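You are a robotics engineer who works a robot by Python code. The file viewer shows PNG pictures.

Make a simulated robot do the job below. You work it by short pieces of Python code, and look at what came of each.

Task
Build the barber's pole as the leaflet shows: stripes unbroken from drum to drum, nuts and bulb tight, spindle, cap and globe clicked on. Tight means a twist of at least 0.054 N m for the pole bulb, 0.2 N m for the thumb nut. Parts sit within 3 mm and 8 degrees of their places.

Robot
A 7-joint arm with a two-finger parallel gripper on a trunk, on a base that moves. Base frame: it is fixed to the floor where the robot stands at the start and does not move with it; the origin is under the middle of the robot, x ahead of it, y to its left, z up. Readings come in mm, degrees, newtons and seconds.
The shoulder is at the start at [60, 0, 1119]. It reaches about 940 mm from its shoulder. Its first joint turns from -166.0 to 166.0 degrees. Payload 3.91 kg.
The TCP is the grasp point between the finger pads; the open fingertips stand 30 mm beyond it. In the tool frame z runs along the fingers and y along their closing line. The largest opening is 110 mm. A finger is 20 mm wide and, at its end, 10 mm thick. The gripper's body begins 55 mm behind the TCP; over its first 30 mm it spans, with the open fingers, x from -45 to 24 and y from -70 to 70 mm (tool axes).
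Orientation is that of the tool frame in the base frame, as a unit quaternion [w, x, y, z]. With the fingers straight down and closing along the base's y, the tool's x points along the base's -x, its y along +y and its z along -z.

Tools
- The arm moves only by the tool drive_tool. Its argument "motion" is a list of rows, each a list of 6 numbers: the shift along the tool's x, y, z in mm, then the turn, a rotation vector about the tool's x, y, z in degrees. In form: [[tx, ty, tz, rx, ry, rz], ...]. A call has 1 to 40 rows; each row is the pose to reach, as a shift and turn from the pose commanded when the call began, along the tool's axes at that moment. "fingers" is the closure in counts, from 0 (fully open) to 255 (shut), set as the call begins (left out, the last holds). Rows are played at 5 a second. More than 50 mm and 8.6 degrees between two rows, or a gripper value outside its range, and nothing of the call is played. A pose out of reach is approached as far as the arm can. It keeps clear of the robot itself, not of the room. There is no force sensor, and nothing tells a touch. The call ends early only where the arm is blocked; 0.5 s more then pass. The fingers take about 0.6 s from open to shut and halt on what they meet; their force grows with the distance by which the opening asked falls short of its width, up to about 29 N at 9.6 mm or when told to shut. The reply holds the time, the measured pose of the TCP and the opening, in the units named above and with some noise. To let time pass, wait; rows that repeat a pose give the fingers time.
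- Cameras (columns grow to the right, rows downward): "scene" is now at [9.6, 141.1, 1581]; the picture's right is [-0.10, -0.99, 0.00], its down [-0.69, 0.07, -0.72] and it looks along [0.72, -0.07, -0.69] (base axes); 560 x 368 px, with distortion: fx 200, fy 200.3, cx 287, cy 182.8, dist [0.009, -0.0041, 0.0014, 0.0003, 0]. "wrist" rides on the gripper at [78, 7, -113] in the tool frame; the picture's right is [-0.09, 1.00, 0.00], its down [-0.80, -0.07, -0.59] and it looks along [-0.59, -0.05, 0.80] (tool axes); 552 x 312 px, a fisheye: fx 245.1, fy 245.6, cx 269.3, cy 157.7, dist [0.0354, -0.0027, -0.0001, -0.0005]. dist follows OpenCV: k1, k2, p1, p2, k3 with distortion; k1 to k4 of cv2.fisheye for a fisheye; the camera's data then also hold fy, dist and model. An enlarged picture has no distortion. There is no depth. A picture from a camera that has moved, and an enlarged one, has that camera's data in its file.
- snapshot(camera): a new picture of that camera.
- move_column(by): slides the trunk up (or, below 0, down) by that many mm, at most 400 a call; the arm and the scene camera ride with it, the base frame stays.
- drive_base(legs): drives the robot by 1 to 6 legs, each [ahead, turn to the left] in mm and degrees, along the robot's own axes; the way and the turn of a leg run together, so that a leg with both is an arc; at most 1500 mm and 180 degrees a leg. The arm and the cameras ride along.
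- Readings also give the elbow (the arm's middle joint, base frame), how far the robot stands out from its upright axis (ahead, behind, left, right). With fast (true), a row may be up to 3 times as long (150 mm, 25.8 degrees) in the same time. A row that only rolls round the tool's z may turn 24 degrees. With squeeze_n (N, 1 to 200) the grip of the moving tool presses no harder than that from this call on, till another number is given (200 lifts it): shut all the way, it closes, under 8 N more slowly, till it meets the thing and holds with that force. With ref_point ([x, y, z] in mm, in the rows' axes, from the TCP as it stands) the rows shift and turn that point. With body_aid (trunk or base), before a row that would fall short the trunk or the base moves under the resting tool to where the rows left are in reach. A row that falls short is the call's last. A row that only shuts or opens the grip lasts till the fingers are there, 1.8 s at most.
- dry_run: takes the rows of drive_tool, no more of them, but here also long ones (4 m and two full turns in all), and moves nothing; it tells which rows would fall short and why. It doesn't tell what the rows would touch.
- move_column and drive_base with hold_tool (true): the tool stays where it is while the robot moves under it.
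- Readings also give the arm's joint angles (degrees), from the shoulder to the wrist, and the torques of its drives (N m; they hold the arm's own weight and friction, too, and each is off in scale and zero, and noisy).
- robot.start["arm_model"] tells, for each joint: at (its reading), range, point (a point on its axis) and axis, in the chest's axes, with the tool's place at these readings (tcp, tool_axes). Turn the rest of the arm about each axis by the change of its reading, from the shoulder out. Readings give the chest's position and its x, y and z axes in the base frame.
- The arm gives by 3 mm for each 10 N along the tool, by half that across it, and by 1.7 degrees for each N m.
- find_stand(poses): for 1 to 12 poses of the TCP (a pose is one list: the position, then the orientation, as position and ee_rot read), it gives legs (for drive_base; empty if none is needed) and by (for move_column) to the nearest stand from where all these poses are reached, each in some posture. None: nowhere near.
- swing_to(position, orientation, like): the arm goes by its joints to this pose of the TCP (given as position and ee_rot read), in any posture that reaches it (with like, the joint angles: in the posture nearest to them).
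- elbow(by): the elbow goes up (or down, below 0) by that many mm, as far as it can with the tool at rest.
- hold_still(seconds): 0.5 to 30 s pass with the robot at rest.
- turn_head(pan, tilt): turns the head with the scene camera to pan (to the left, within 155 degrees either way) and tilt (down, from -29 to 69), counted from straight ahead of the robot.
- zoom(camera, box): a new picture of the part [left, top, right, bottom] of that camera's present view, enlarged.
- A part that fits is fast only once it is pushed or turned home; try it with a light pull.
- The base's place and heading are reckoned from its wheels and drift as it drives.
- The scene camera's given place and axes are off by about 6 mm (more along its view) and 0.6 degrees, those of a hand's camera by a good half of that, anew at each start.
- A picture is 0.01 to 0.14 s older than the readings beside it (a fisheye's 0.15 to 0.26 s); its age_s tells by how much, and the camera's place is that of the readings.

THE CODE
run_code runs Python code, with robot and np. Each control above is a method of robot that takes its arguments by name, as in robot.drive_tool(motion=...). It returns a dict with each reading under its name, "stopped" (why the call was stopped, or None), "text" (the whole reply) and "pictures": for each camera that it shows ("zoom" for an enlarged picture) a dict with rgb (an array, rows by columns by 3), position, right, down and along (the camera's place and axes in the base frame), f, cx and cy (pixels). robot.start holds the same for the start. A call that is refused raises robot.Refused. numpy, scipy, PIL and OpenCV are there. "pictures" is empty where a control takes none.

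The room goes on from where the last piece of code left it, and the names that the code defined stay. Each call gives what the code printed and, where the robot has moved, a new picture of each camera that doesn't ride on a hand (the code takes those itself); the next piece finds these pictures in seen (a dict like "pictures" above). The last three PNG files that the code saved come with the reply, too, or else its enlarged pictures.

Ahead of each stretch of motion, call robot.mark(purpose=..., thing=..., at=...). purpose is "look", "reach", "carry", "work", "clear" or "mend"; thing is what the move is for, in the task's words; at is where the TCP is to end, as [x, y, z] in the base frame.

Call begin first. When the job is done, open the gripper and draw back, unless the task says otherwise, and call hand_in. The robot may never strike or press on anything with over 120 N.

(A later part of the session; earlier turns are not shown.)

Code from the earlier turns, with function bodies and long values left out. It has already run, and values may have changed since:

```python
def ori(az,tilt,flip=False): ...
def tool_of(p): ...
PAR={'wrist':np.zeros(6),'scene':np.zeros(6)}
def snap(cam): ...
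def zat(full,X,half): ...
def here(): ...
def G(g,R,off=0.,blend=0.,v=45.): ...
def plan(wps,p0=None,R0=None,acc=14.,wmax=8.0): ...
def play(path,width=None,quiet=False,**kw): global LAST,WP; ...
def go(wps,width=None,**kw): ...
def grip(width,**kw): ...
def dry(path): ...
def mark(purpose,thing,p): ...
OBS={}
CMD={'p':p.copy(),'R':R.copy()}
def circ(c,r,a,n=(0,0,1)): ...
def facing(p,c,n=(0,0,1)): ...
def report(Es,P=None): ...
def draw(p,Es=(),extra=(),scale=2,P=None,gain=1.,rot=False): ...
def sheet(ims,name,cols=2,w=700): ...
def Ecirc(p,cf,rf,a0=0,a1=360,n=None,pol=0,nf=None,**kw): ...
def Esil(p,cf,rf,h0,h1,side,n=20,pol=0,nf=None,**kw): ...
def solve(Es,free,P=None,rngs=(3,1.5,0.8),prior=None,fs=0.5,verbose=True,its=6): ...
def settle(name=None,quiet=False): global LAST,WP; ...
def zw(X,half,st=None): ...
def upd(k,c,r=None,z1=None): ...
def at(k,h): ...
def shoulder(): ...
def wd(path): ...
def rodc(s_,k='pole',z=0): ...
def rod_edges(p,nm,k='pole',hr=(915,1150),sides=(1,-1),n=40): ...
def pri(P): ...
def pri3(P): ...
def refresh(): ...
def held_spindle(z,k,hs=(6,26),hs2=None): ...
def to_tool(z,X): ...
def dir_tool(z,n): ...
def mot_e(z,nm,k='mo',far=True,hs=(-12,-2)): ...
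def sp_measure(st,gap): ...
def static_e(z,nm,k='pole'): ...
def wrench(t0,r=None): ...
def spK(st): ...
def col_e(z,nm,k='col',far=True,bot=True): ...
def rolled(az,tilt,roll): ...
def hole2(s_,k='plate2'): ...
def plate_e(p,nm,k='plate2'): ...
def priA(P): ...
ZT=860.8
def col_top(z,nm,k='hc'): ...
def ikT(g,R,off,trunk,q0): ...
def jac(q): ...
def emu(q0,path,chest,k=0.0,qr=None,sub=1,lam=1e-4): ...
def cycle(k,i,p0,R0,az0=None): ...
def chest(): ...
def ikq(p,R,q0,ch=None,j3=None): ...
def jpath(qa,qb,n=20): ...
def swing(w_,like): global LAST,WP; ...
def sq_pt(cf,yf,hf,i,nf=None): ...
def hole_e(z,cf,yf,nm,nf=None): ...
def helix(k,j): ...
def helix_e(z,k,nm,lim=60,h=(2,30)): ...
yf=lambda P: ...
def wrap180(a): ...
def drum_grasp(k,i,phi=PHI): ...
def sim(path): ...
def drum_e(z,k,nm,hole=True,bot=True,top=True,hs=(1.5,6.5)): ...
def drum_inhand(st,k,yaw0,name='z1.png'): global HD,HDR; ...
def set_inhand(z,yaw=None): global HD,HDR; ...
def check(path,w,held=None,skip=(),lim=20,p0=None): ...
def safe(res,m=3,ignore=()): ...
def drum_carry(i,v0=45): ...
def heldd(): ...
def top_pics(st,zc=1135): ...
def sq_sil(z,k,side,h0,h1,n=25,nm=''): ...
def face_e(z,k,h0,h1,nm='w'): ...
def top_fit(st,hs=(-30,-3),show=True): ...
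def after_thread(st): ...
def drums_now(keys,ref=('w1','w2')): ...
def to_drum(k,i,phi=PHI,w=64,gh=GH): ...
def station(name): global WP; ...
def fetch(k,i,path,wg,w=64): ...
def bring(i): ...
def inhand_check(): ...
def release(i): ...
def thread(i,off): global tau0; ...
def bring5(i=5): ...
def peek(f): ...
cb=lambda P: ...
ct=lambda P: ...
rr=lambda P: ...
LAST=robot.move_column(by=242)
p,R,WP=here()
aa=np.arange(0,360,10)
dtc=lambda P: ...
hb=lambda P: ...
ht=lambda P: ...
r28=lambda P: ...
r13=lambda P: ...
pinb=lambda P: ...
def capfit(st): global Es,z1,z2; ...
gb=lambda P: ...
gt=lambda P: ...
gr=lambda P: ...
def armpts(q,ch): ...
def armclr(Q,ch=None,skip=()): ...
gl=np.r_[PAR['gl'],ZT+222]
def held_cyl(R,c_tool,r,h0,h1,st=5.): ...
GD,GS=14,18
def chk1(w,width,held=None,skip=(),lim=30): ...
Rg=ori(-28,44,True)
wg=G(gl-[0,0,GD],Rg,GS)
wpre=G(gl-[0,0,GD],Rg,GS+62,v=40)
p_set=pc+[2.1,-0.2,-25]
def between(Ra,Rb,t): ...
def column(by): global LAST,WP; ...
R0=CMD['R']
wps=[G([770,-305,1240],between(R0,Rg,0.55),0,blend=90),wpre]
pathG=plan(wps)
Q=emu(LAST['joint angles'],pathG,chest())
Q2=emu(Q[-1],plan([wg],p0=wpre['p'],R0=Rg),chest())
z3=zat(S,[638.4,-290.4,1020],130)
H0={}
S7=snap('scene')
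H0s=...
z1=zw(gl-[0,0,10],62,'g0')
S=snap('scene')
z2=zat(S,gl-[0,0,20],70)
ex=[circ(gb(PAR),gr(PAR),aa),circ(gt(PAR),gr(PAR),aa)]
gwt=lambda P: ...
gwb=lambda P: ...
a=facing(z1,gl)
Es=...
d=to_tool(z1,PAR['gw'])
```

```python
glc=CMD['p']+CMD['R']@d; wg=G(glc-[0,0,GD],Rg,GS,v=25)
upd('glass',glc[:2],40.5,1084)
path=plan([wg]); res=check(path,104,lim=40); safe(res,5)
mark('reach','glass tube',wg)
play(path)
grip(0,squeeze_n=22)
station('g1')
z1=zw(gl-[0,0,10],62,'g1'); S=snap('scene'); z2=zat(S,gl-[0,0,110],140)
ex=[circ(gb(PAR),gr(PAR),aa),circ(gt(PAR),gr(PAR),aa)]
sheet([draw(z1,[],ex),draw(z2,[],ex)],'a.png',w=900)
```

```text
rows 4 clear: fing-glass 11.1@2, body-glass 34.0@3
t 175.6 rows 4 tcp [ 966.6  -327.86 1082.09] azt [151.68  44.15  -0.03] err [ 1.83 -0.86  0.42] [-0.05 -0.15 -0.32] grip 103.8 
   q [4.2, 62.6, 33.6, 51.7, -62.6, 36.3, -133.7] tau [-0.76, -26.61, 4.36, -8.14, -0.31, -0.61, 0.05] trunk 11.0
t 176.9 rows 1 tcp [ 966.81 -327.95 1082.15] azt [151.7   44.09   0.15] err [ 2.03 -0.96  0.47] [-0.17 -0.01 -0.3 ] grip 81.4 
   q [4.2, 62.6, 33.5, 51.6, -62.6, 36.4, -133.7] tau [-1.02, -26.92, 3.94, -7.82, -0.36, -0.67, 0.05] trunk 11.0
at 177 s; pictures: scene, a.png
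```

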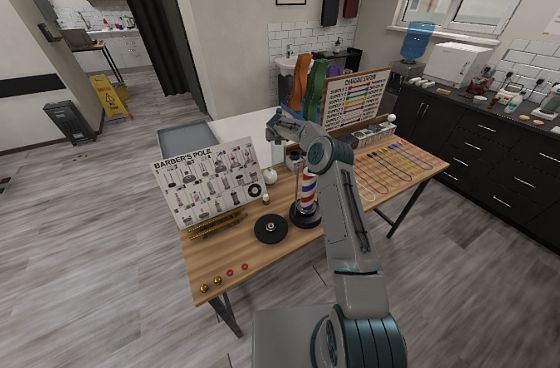

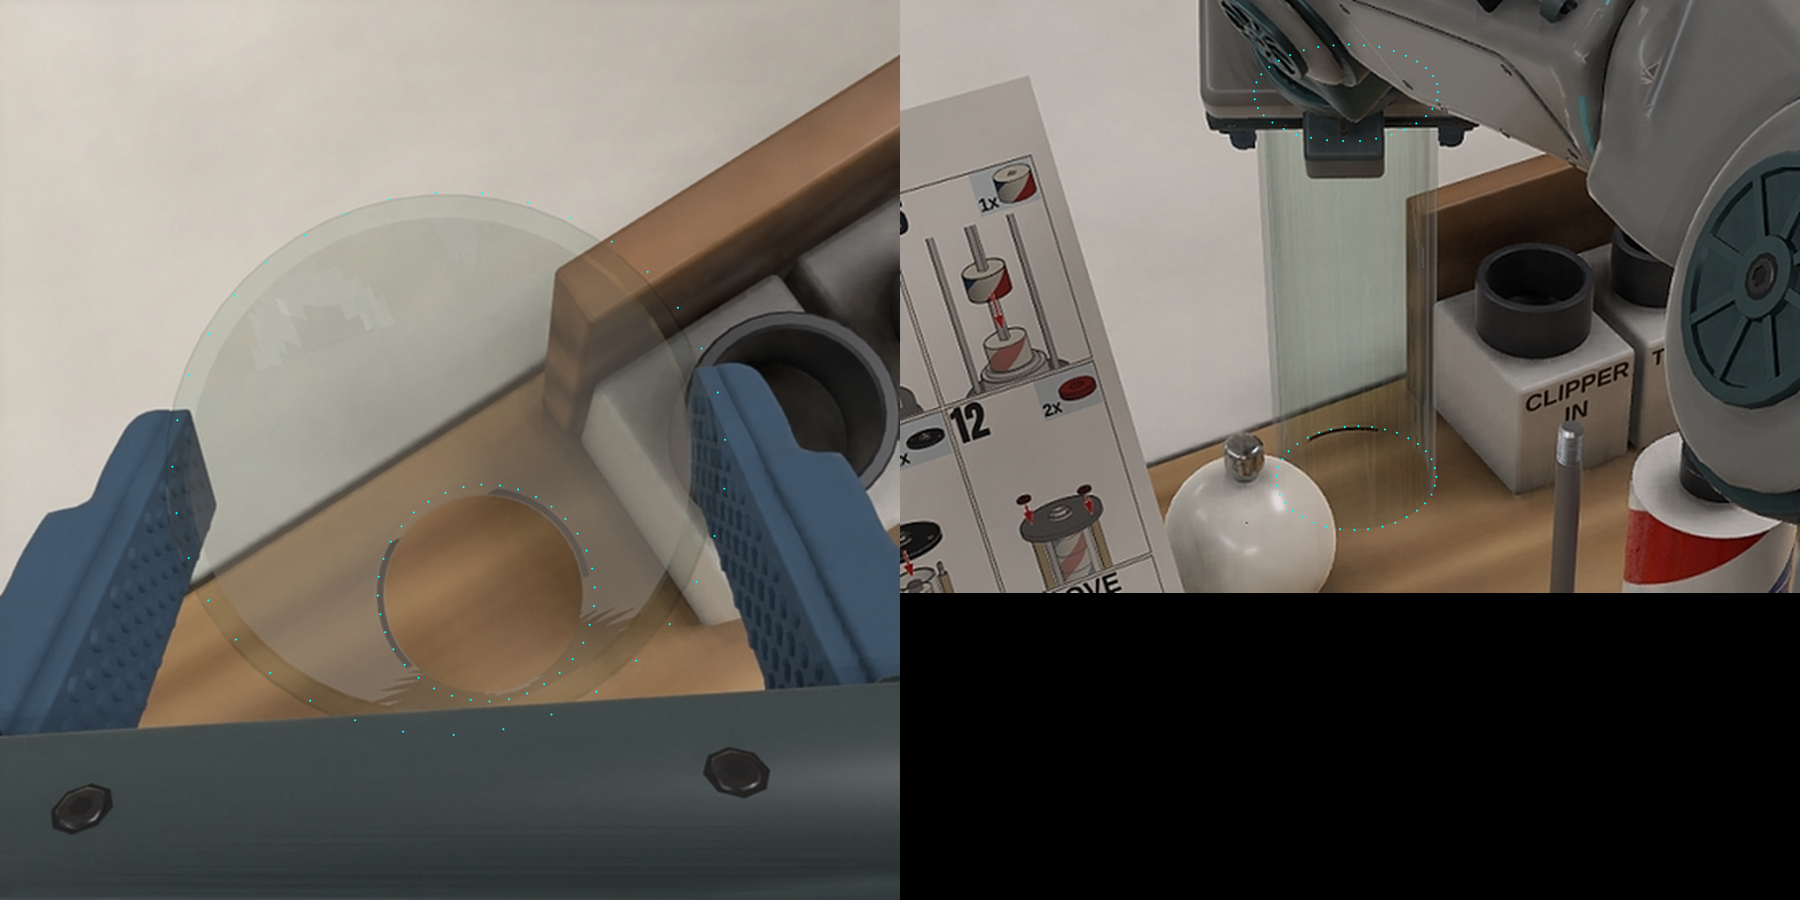

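```python
PAR['gw']=np.r_[PAR['gl']+[.8,.9],ZT+222.1]; PAR['gwd']=np.array([40.6,37.,222.1]); PAR['gwb']=np.zeros(2)
def glassE(z,a,bot=True):
    Es=[Ecirc(z,gwt,lambda P:P['gwd'][0],a+180-75,a+180+75,n=50,pol=0,thr=1.5,name='o'),
    Ecirc(z,gwt,lambda P:P['gwd'][1],a+180-75,a+180+75,n=50,pol=0,thr=1.5,name='i'),
    Ecirc(z,gwt,lambda P:P['gwd'][0],a+25,a+70,n=15,pol=0,thr=1.5,name='o3'),Ecirc(z,gwt,lambda P:P['gwd'][0],a-70,a-25,n=15,pol=0,thr=1.5,name='o4')]
    if bot: Es+=[Ecirc(z,gwb,lambda P:P['gwd'][1],0,360,n=60,pol=0,thr=1.5,name='bi')]
    return Es
a=-28+180
print(facing(z1,gl), a)
Es=glassE(z1,facing(z1,gl))
solve(Es,[('gw',[0,1]),('gwd',[0,1]),'gwb'],rngs=(3,1.5,.8)); report(Es)
gT=to_tool(z1,PAR['gw']); gB=to_tool(z1,gwb(PAR)); print(gT,gB)
sheet([draw(z1,Es)],'a.png',cols=1,w=1000)
heldG=held_cyl(Rg,gT,41,-222.5,0)
Rp=ori(-61,44,True); PC=np.array([637.9,-290.4])
top0=CMD['p']+CMD['R']@gT
wps=[G(top0+[-8,0,70],Rg,gT,blend=45,v=35),G([800,-312,1405],between(Rg,Rp,.45),gT,blend=90),G([PC[0],PC[1],1425],Rp,gT,blend=35),G([PC[0],PC[1],1150+222],Rp,gT,v=25)]
path=plan(wps); res=check(path,82,heldG,skip=('glass',),lim=40)
Q=emu(LAST['joint angles'],path,chest()); print(sim(path),armclr(Q),wd(path)); print(dry(path))
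p2=plan([G([PC[0],PC[1],1149.5],Rp,gT)],p0=path[-1][0],R0=Rp); Q2=emu(Q[-1],p2,chest()); print(Q2.round(0),armclr(Q2))
```

```text
164.52473849315535 152
gw [ 977.69 -333.75 1082.9 ] sd [0.03 0.02]
gwd [ 40.62  36.88 222.1 ] sd [0.02 0.03]
gwb [-0.1   0.22] sd [0.09 0.08]
n 136 med|r| 0.126
o 44 mean -0.02 mad 0.09 | i 43 mean 0.07 mad 0.10 | o3 5 mean 0.19 mad 0.19 | o4 4 mean 0.11 mad 0.11 | bi 40 mean -0.18 mad 0.20 | 
[ 9.38 -0.06  8.04] [-145.3    -0.78  167.42]
rows 16 clear: held-globe 5.3@3, held-table 9.3@0, held-station 11.3@1, held-rodL 13.1@15, held-rodR 13.3@14, held-stack 26.1@15, held-captop 28.9@15, held-spindle 35.8@15
q [  25.    0.   39.   99.  -40.   57. -115.] dq 7 margin 35 [((52, 0), 'rodL'), ((80, 0), 'rodR'), ((83, 0), 'captop')] [690. 691. 689. 681. 671. 663. 657. 655. 653. 645. 629. 608. 587. 560. 543. 537.]
every row is in reach
[[  25.    0.   39.  100.  -41.   55. -113.]
 [  25.    1.   39.  104.  -43.   53. -110.]
 [  25.    2.   39.  108.  -47.   49. -104.]
 [  24.    4.   39.  113.  -54.   46.  -95.]
 [  22.    8.   38.  118.  -62.   44.  -86.]
 [  21.   11.   37.  121.  -70.   43.  -77.]
 [  19.   14.   37.  122.  -75.   42.  -71.]
 [  19.   15.   36.  123.  -77.   42.  -69.]] [((100, 7), 'rodL'), ((150, 7), 'captop'), ((152, 7), 'stack')]
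at 177 s; pictures: scene, a.png
```

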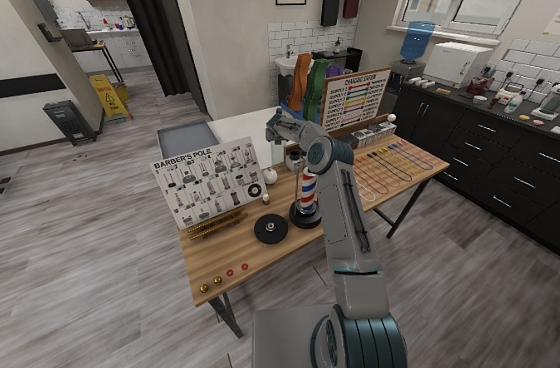

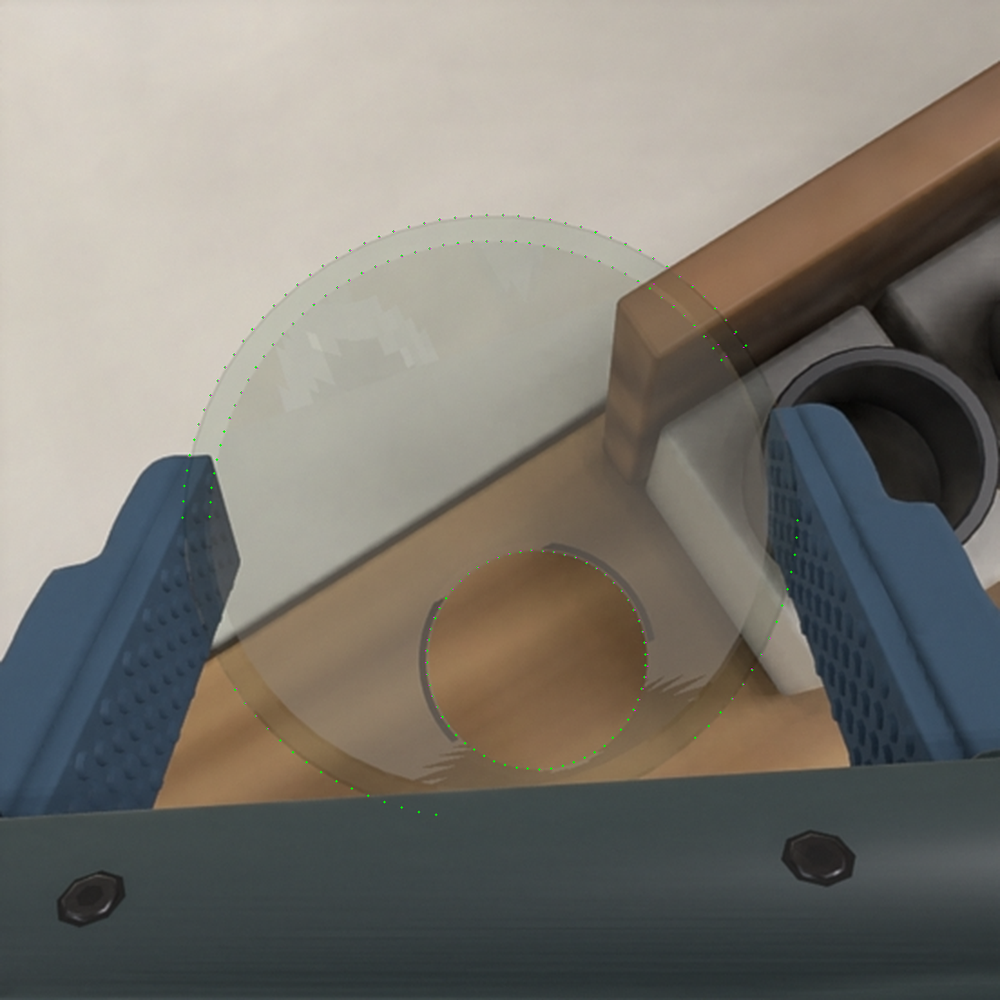

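```python
wps=[G(top0+[-14,0,135],Rg,gT,blend=45,v=35),G([800,-315,1405],between(Rg,Rp,.45),gT,blend=90),G([PC[0],PC[1],1425],Rp,gT,blend=35),G([PC[0],PC[1],1150+222],Rp,gT,v=25)]
path=plan(wps); res=check(path,82,heldG,skip=('glass',),lim=40); safe(res,6)
Q=emu(LAST['joint angles'],path,chest()); print(sim(path),armclr(Q),wd(path)); print(dry(path))
mark('carry','glass tube',G([PC[0],PC[1],1149.5],Rp,gT))
play(path)
settle('g2')
top=CMD['p']+CMD['R']@gT
z1=zw(top-[0,0,10],62,'g2'); z3=zw([PC[0],PC[1],1140],70,'g2'); S=snap('scene'); z2=zat(S,[PC[0],PC[1],1150],60)
ex=[circ(top,40.6,aa),circ(CMD['p']+CMD['R']@gB,37,aa),circ([PC[0],PC[1],1126],28,aa)]
sheet([draw(z1,[],ex),draw(z3,[],ex),draw(z2,[],ex)],'a.png',w=900)
```

```text
rows 16 clear: held-table 10.0@0, held-station 11.3@2, held-rodL 13.1@15, held-rodR 13.3@14, held-globe 15.5@3, held-stack 26.1@15, held-captop 28.9@15, held-spindle 35.8@15
q [  26.    0.   40.   99.  -40.   57. -115.] dq 7 margin 30 [((52, 0), 'rodL'), ((81, 0), 'rodR'), ((83, 0), 'captop')] [690. 691. 694. 699. 697. 687. 676. 668. 661. 650. 634. 612. 589. 562. 544. 537.]
every row is in reach
t 180.5 rows 16 tcp [ 632.62 -280.61 1371.96] azt [119.07  43.82  -0.03] err [ 0.74 -0.96  0.7 ] [0.18 0.06 0.07] grip 81.3 
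   q [24.1, 0.4, 37.7, 98.3, -39.6, 56.7, -115.0] tau [-0.71, -9.54, 0.46, -10.86, -0.84, -0.46, -0.02] trunk 11.0
settled tcp [ 632.81 -280.62 1372.26] azt [119.1   43.79  -0.05] err [ 0.93 -0.97  0.99] [0.2  0.06 0.1 ] read-cam [ 0.69  0.84 -0.66] grip 81.3
at 181 s; pictures: scene, a.png
```

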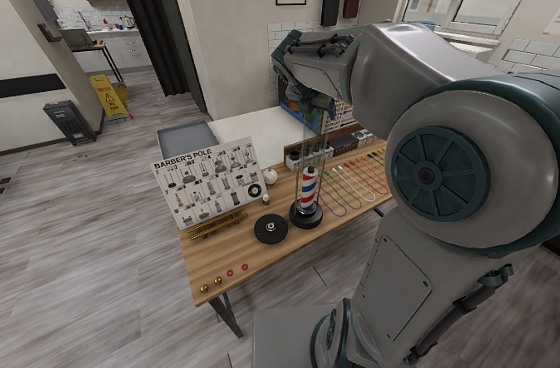

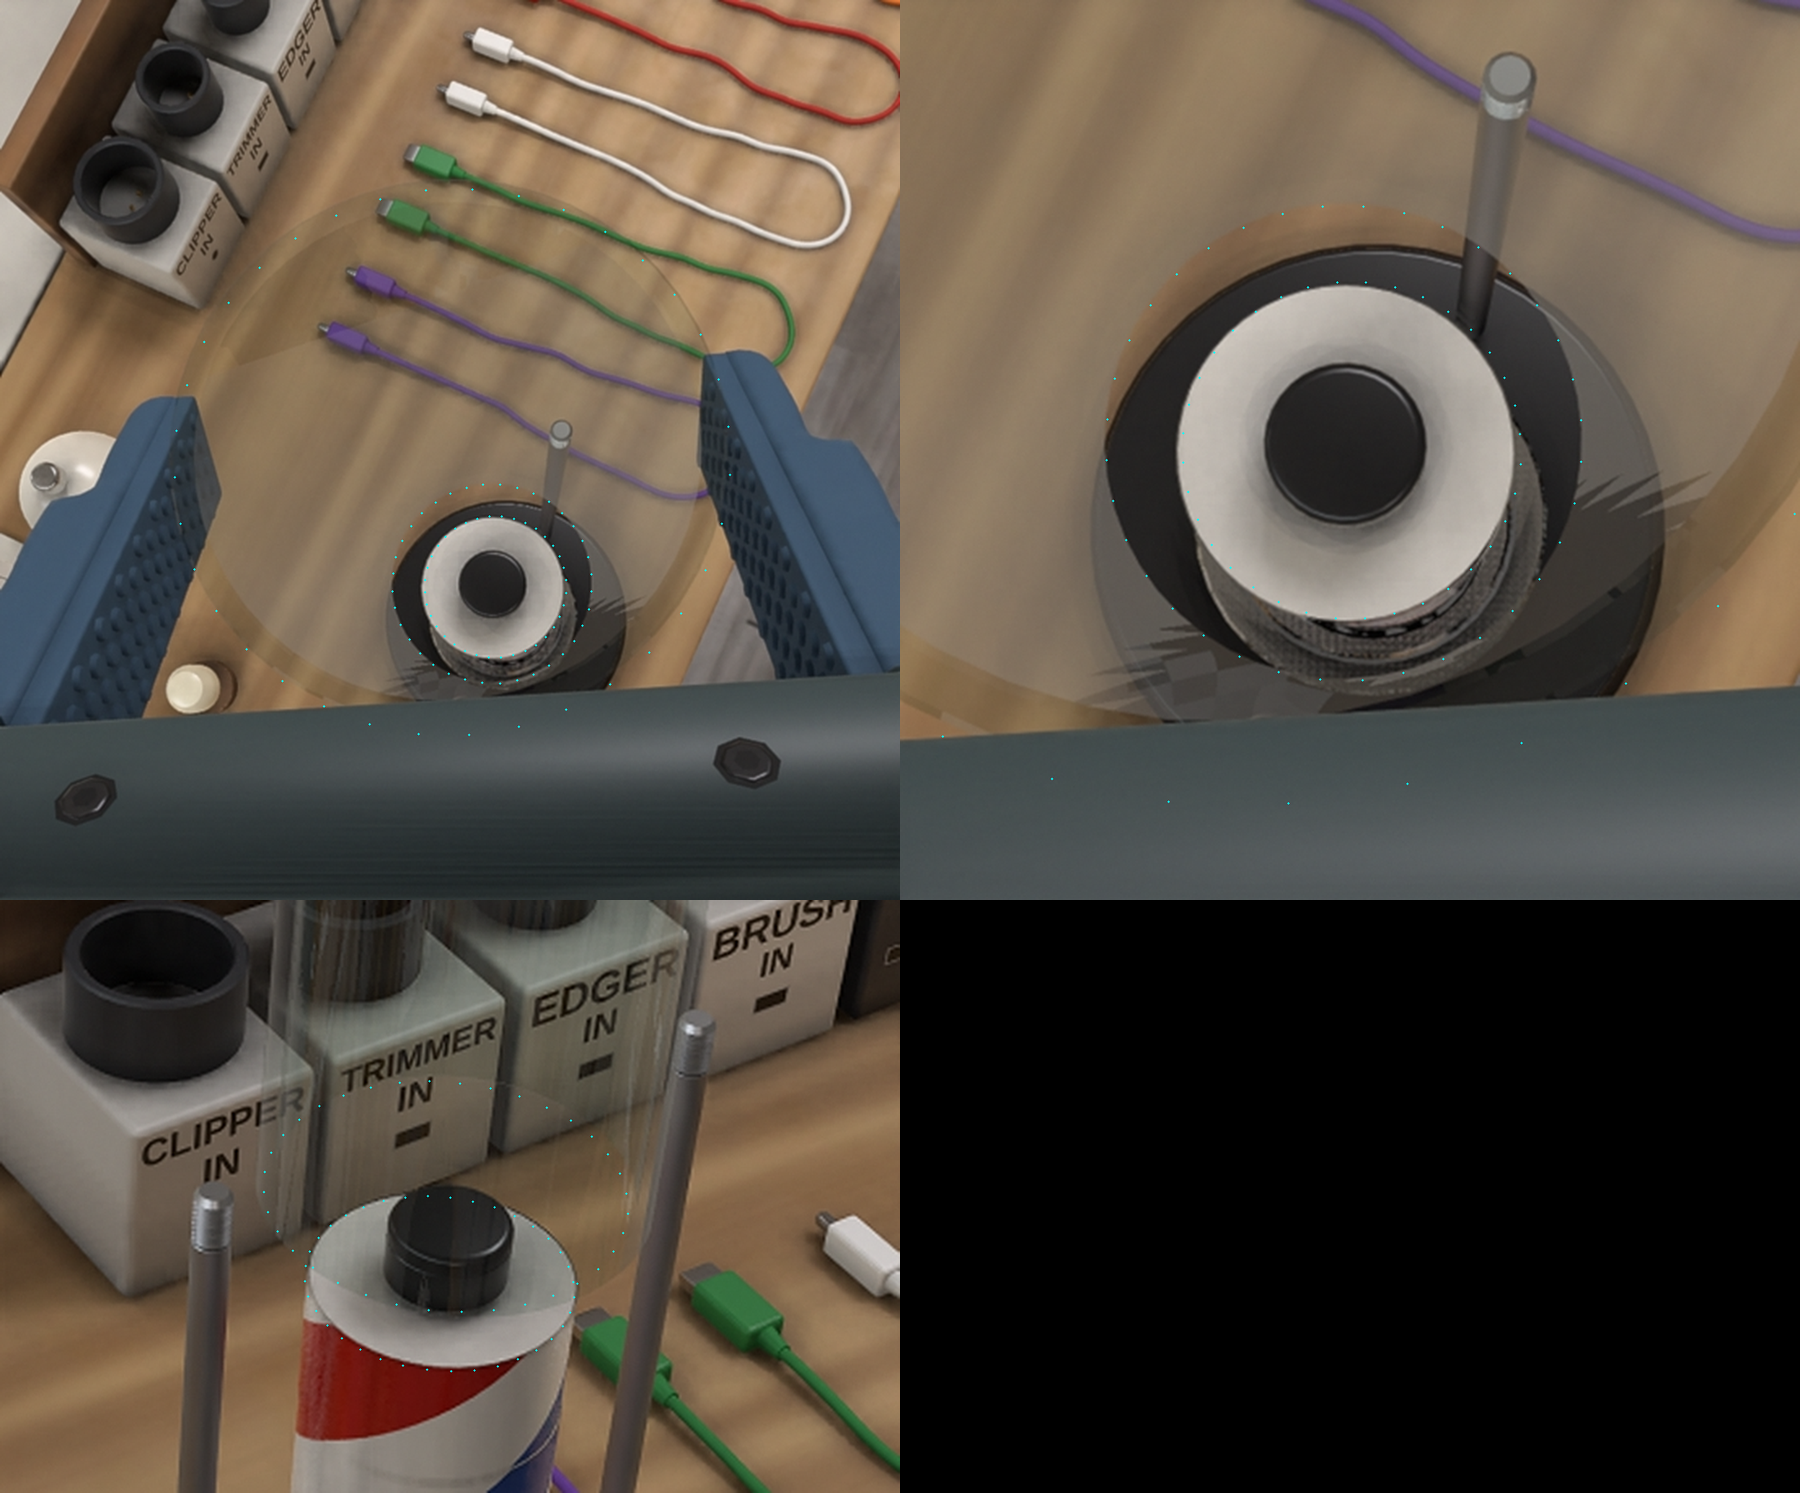

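```python
tp,tR=tool_of(z3)
PAR['gb3']=tp+tR@gB; PAR['dt']=np.array([638.2,-290.2,1126.]); PAR['col']=np.array([638.,-290.4,927.5]); PAR['bs']=np.array([638.,-290.4,900.8]); PAR['rr']=np.array([36.9,27.9,44,74.])
f3=lambda k:(lambda P:P[k])
a=-61
Es=[Ecirc(z3,f3('gb3'),lambda P:P['rr'][0],a-110,a+150,n=60,pol=0,thr=1.5,name='gb'),
    Ecirc(z3,f3('dt'),lambda P:P['rr'][1],0,360,n=60,pol=-1,name='drum'),
    Ecirc(z3,f3('col'),lambda P:P['rr'][2],a+100,a+290,n=50,pol=-1,thr=2,name='col')]
solve(Es,[('gb3',[0,1]),('dt',[0,1]),('col',[0,1]),('rr',[0,1,2])],rngs=(3,1.5,.8)); report(Es)
print('glass bottom in tool',to_tool(z3,PAR['gb3']),gB)
for k in ('gb3','dt','col'): print(k,CMD['p']+CMD['R']@to_tool(z3,PAR[k]))
sheet([draw(z3,Es)],'a.png',cols=1,w=1000)
```

```text
gb3 [ 638.58 -289.83 1150.85] sd [0.03 0.04]
dt [ 638.72 -289.51 1126.  ] sd [0.03 0.04]
col [ 638.51 -288.13  927.5 ] sd [0.24 0.3 ]
rr [36.91 27.83 43.64 74.  ] sd [0.02 0.02 0.09]
n 110 med|r| 0.13
gb 53 mean 0.00 mad 0.13 | drum 45 mean -0.00 mad 0.12 | col 12 mean -0.02 mad 0.25 | 
glass bottom in tool [-145.39   -0.38  167.33] [-145.3    -0.78  167.42]
gb3 [ 637.85 -289.65 1149.9 ]
dt [ 638.03 -289.43 1125.05]
col [ 638.02 -288.75  926.55]
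at 181 s; pictures: a.png
```

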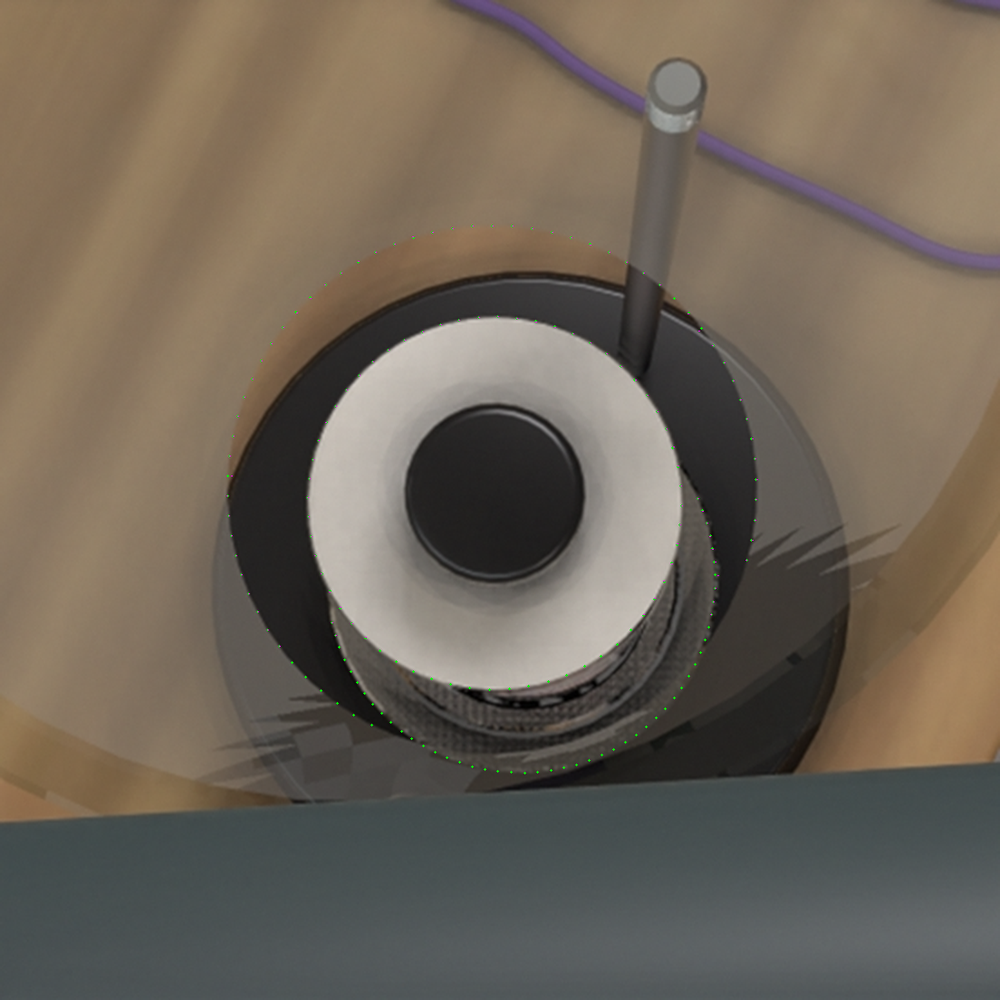

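```python
gB=to_tool(z3,PAR['gb3']); heldG=held_cyl(Rg,gT,41,-222.5,0)
pg=CMD['p'].copy()
w=G(pg+[0.1,0.3,-206],CMD['R'],0,v=35)
path=plan([w]); res=check(path,82,None,skip=('glass',),lim=30); safe(res,4)
chk1(G(pg+[0.1,0.3,-225],CMD['R']),82,skip=('glass',)); print(sim(path))
play(path)
settle('g3'); tauG=np.array(LAST['joint torques'])
top=CMD['p']+CMD['R']@gT; bot=CMD['p']+CMD['R']@gB
z1=zw(top-[0,0,10],62,'g3'); S=snap('scene'); z2=zat(S,[PC[0],PC[1],935],52); z4=zat(S,[PC[0],PC[1],1150],70)
ex=[circ(top,40.6,aa),circ(bot,37,aa),circ(bot,40.6,aa),circ([PC[0],PC[1],1126],28,aa),circ([PC[0],PC[1],927.5],44,aa)]
sheet([draw(z1,[],ex),draw(z2,[],ex),draw(z4,[],ex)],'a.png',w=900)
```

```text
rows 8 clear: fing-rodL 12.8@7, fing-stack 16.1@7, body-rodL 19.0@7, fing-captop 27.9@7
rows 1 clear: body-rodL 5.6@0, fing-rodL 8.6@0, fing-stack 12.2@0, fing-captop 27.9@0
q [ 19.  13.  36. 122. -73.  42. -73.] dq 8 margin 25
t 183.0 rows 8 tcp [ 631.49 -279.65 1163.58] azt [119.25  43.83  -0.12] err [-0.49 -0.3  -1.69] [ 0.21 -0.02  0.25] grip 81.3 
   q [20.4, 13.3, 37.8, 121.6, -73.6, 42.5, -73.3] tau [-0.75, -13.28, 2.0, -8.7, -0.64, 0.36, 0.01] trunk 11.0
settled tcp [ 632.69 -279.94 1163.57] azt [119.07  43.82  -0.11] err [ 0.72 -0.6  -1.7 ] [ 0.21 -0.    0.07] read-cam [0.17 0.23 0.93] grip 81.3
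at 184 s; pictures: scene, a.png
```

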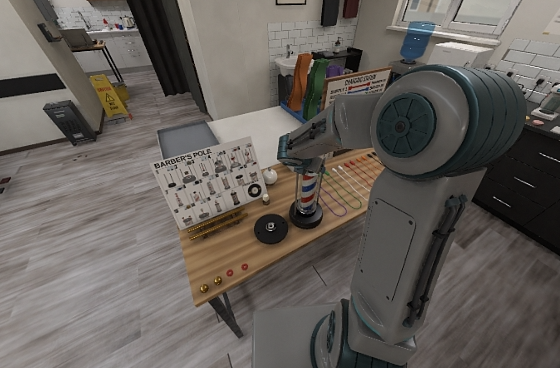

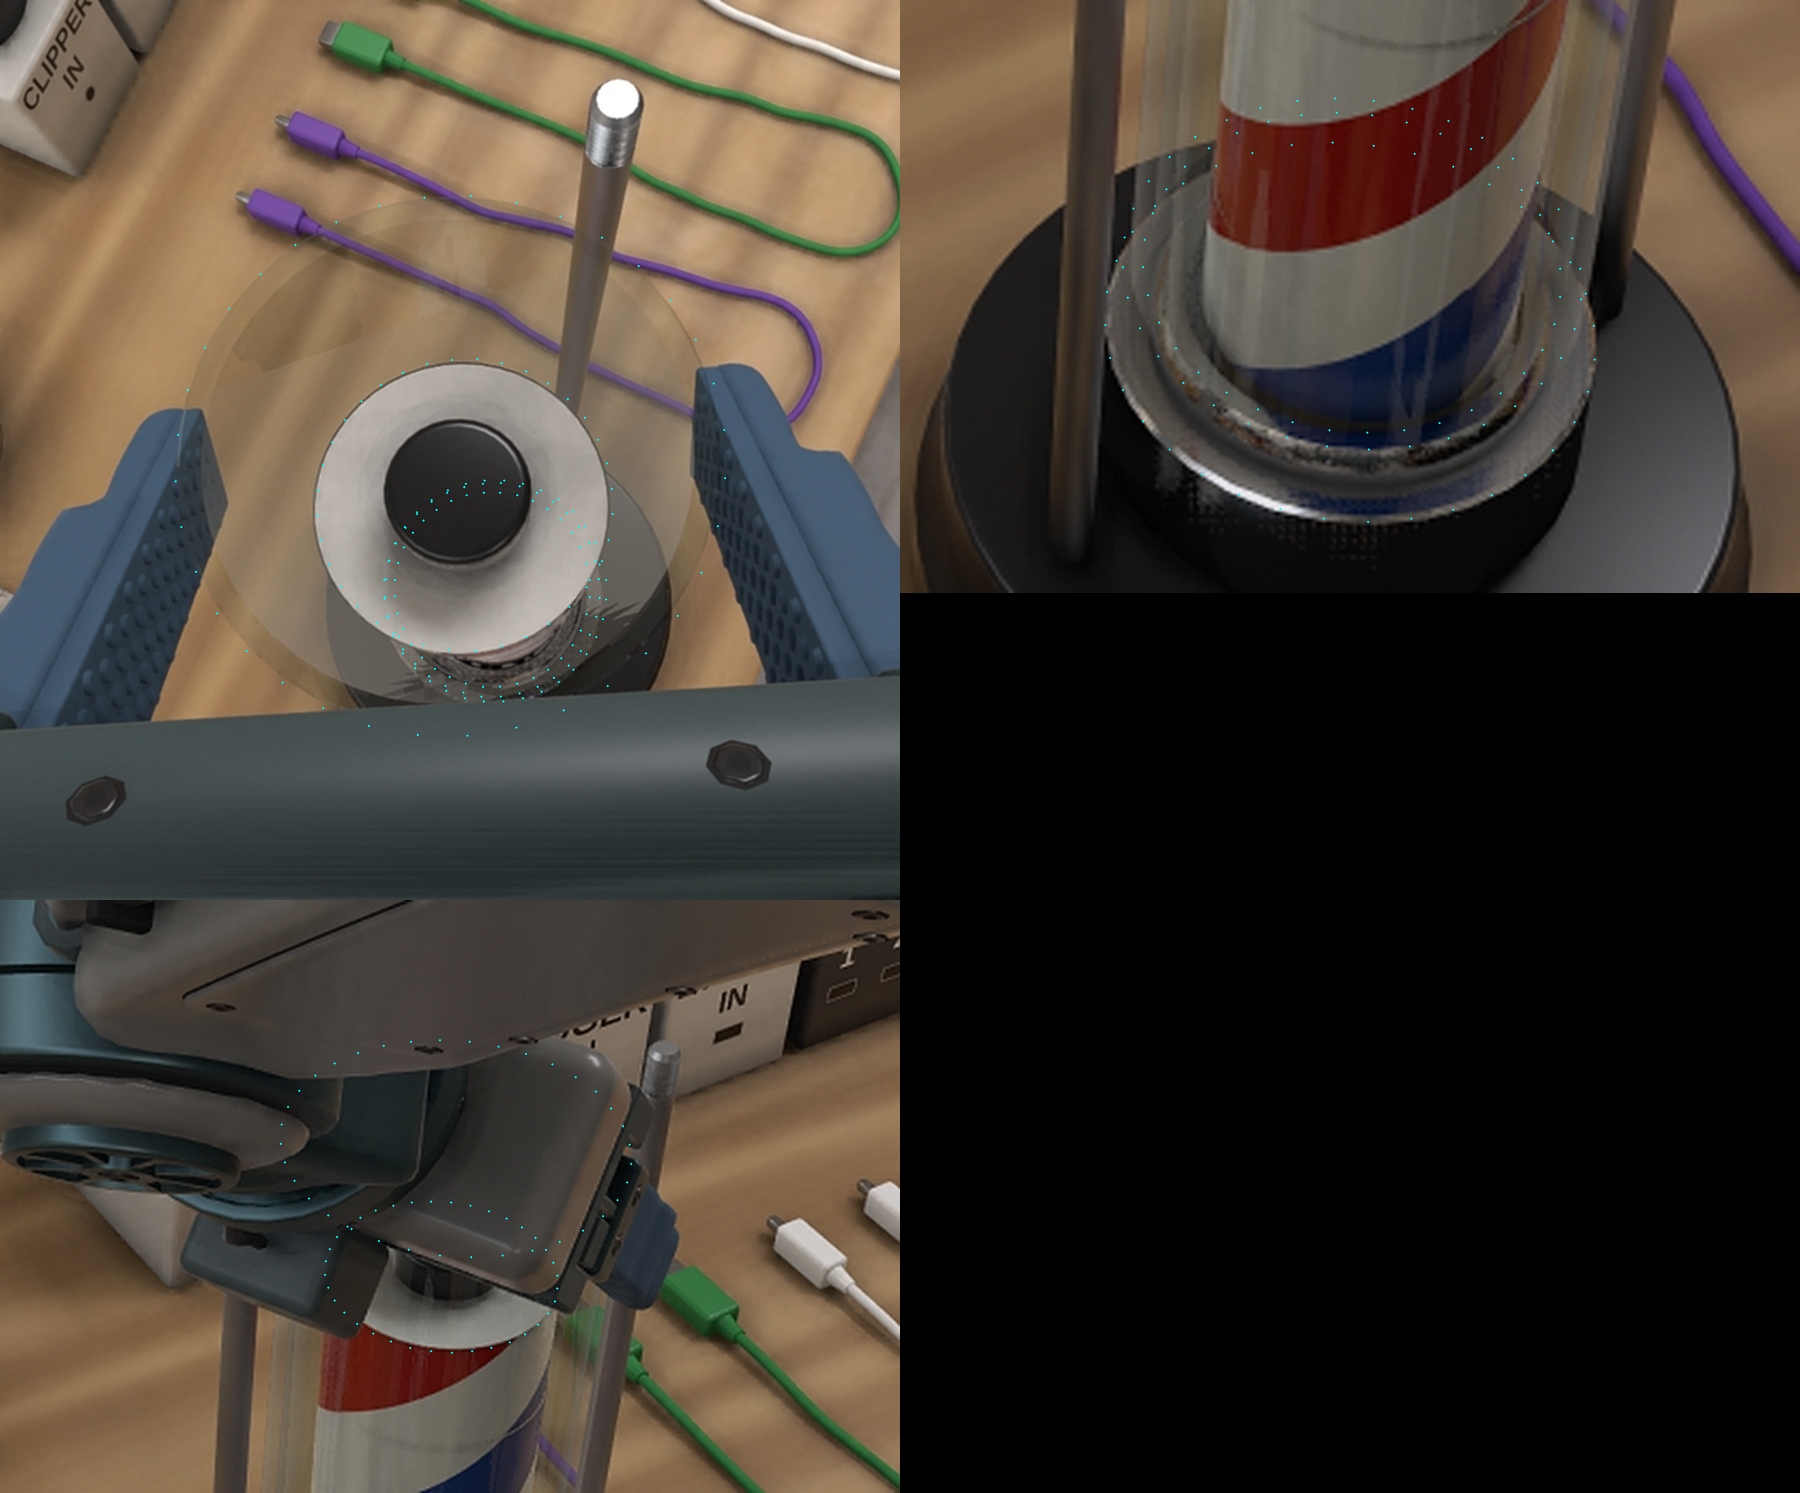

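```python
PAR['gb3']=bot.copy(); PAR['col']=np.array([637.9,-290.4,927.5]); PAR['rr']=np.array([36.9,27.9,43.8,40.6])
a=facing(z2,bot)
Es=[Esil(z2,f3('gb3'),lambda P:P['rr'][3],2,38,s_,n=25,pol=0,thr=2,name='gs%d'%s_) for s_ in (1,-1)]
Es+=[Ecirc(z2,f3('col'),lambda P:P['rr'][2],a-80,a+95,n=50,pol=-1,thr=3,name='col')]
n_=np.array([-np.sin(np.radians(a)),np.cos(np.radians(a)),0]); m_=np.array([np.cos(np.radians(a)),np.sin(np.radians(a)),0])
PAR['lat']=np.zeros(1); gbl=lambda P:bot+P['lat'][0]*n_
Es[:2]=[Esil(z2,gbl,lambda P:P['rr'][3],2,38,s_,n=25,pol=0,thr=2,name='gs%d'%s_) for s_ in (1,-1)]
solve(Es,['lat',('col',[0,1]),('rr',[2,3])],rngs=(2,1,.6)); report(Es)
print('glass - collar: lateral',(gbl(PAR)-PAR['col'])@n_,'n',n_,'towards cam (cmd)',(gbl(PAR)-PAR['col'])@m_)
im2=draw(z2,Es,scale=3,gain=1.3)
tp,tR=tool_of(z1); PAR['gw']=tp+tR@gT; PAR['dt']=np.array([638.6,-290,1125.5])
Es=glassE(z1,-61+180,False)+[Ecirc(z1,f3('dt'),lambda P:27.9,0,360,n=60,pol=-1,name='drum')]
solve(Es,[('gw',[0,1]),'dt'],rngs=(2,1,.6)); report(Es)
print('top in tool',to_tool(z1,PAR['gw']),gT,'top-drum',PAR['gw']-PAR['dt'],'bottom(pred)-drum',tp+tR@gB-PAR['dt'])
sheet([im2],'a.png',cols=1,w=1600)
```

```text
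lat [1.12] sd [0.02]
col [ 637.41 -290.12  927.5 ] sd [0.08 0.05]
rr [36.9  27.9  43.86 40.45] sd [0.06 0.02]
n 99 med|r| 0.185
gs1 25 mean 0.02 mad 0.19 | gs-1 24 mean -0.04 mad 0.26 | col 50 mean 0.01 mad 0.16 | 
glass - collar: lateral 0.1792506043991547 n [-0.63 -0.78  0.  ] towards cam (cmd) 0.06041256088872788
gw [ 638.76 -290.6  1164.26] sd [0.02 0.02]
dt [ 638.47 -289.61 1124.45] sd [0.04 0.04 0.14]
n 147 med|r| 0.109
o 44 mean 0.01 mad 0.19 | i 42 mean -0.05 mad 0.20 | o3 4 mean 0.23 mad 0.23 | o4 4 mean 0.30 mad 0.30 | drum 53 mean -0.00 mad 0.06 | 
top in tool [ 9.32 -0.13  7.99] [ 9.38 -0.06  8.04] top-drum [ 0.29 -0.98 39.82] bottom(pred)-drum [   0.22    0.49 -182.27]
at 184 s; pictures: a.png
```

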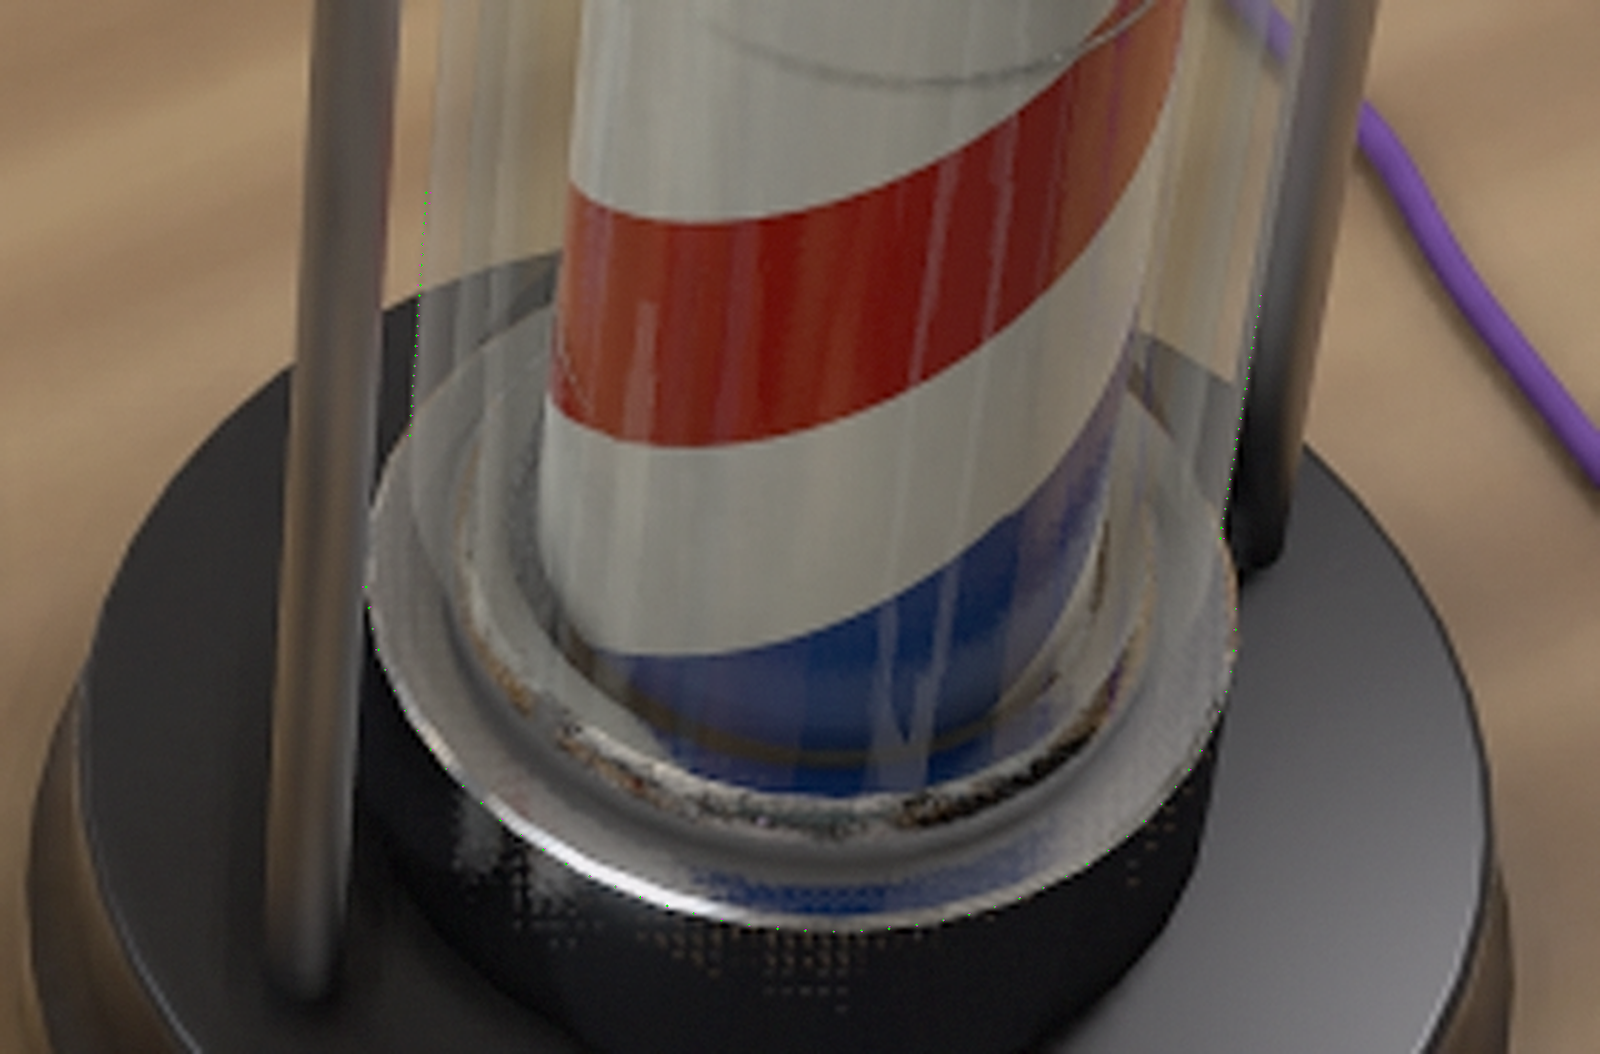

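```python
w=G(CMD['p']+[0,0.2,-17.5],CMD['R'],0,v=5)
go([w]); print(wrench(tauG))
station('g4')
top=CMD['p']+CMD['R']@gT
z1=zw(top-[0,0,10],62,'g4'); S=snap('scene'); z2=zat(S,[PC[0],PC[1],935],52)
tp,tR=tool_of(z1); PAR['gw']=tp+tR@gT; PAR['dt']=np.array([638.6,-290,PAR['gw'][2]-23.5])
Es=glassE(z1,-61+180,False)+[Ecirc(z1,f3('dt'),lambda P:27.9,0,360,n=60,pol=-1,name='drum')]
solve(Es,[('gw',[0,1]),'dt'],rngs=(3,1.5,.6),verbose=False); report(Es)
print('top in tool',to_tool(z1,PAR['gw']),gT,'top-drum',PAR['gw']-PAR['dt'])
sheet([draw(z2,[],[circ(PAR['col'],40.5,aa)],scale=3,gain=1.3)],'a.png',cols=1,w=1600)
```

```text
t 184.8 rows 4 tcp [ 633.88 -279.23 1149.44] azt [119.16  44.01  -0.04] err [ 1.91 -0.09  1.67] [ 0.01 -0.04  0.16] grip 81.3 
   q [19.2, 14.9, 36.9, 122.7, -77.2, 42.6, -69.2] tau [-0.15, -10.01, 1.26, -6.35, -0.21, 0.03, 0.07] trunk 11.0
(array([0.02, 0.86, 7.43]), array([ 0.05, -0.03,  0.02]))
o 45 mean 0.03 mad 0.19 | i 46 mean -0.02 mad 0.13 | o3 3 mean 0.30 mad 0.30 | o4 4 mean 0.34 mad 0.34 | drum 57 mean 0.02 mad 0.07 | 
top in tool [ 9.39 -0.11  8.05] [ 9.38 -0.06  8.04] top-drum [ 0.21  0.08 24.7 ]
at 185 s; pictures: scene, a.png
```

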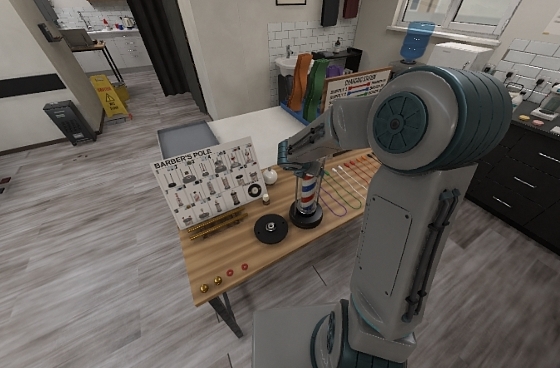

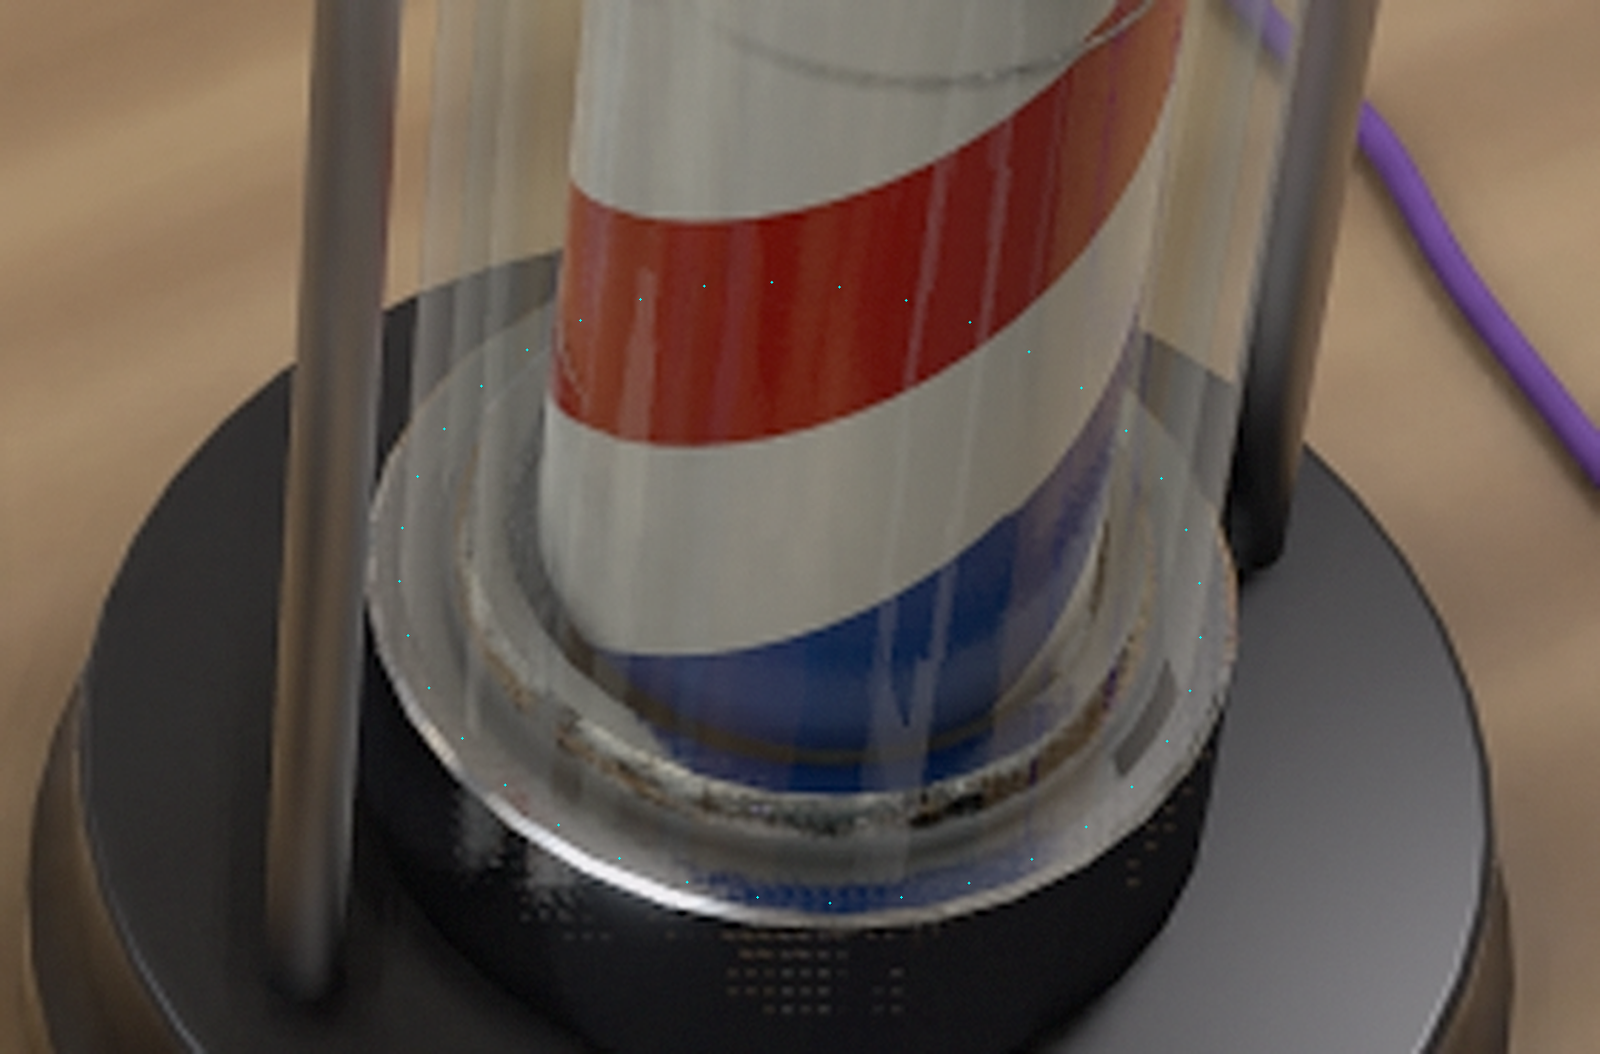

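```python
OBS['glass']=('cyl',637.8,-290.3,40.7,ZT,1150.3)
sheet([draw(H0s['slR']),draw(H0s['slL']),draw(H0['slR']),draw(H0['slL'])],'a.png',w=900)
sheet([draw(H0s['sl'],scale=3)],'b.png',cols=1,w=1600)
```

```text
at 185 s; pictures: a.png, b.png
```

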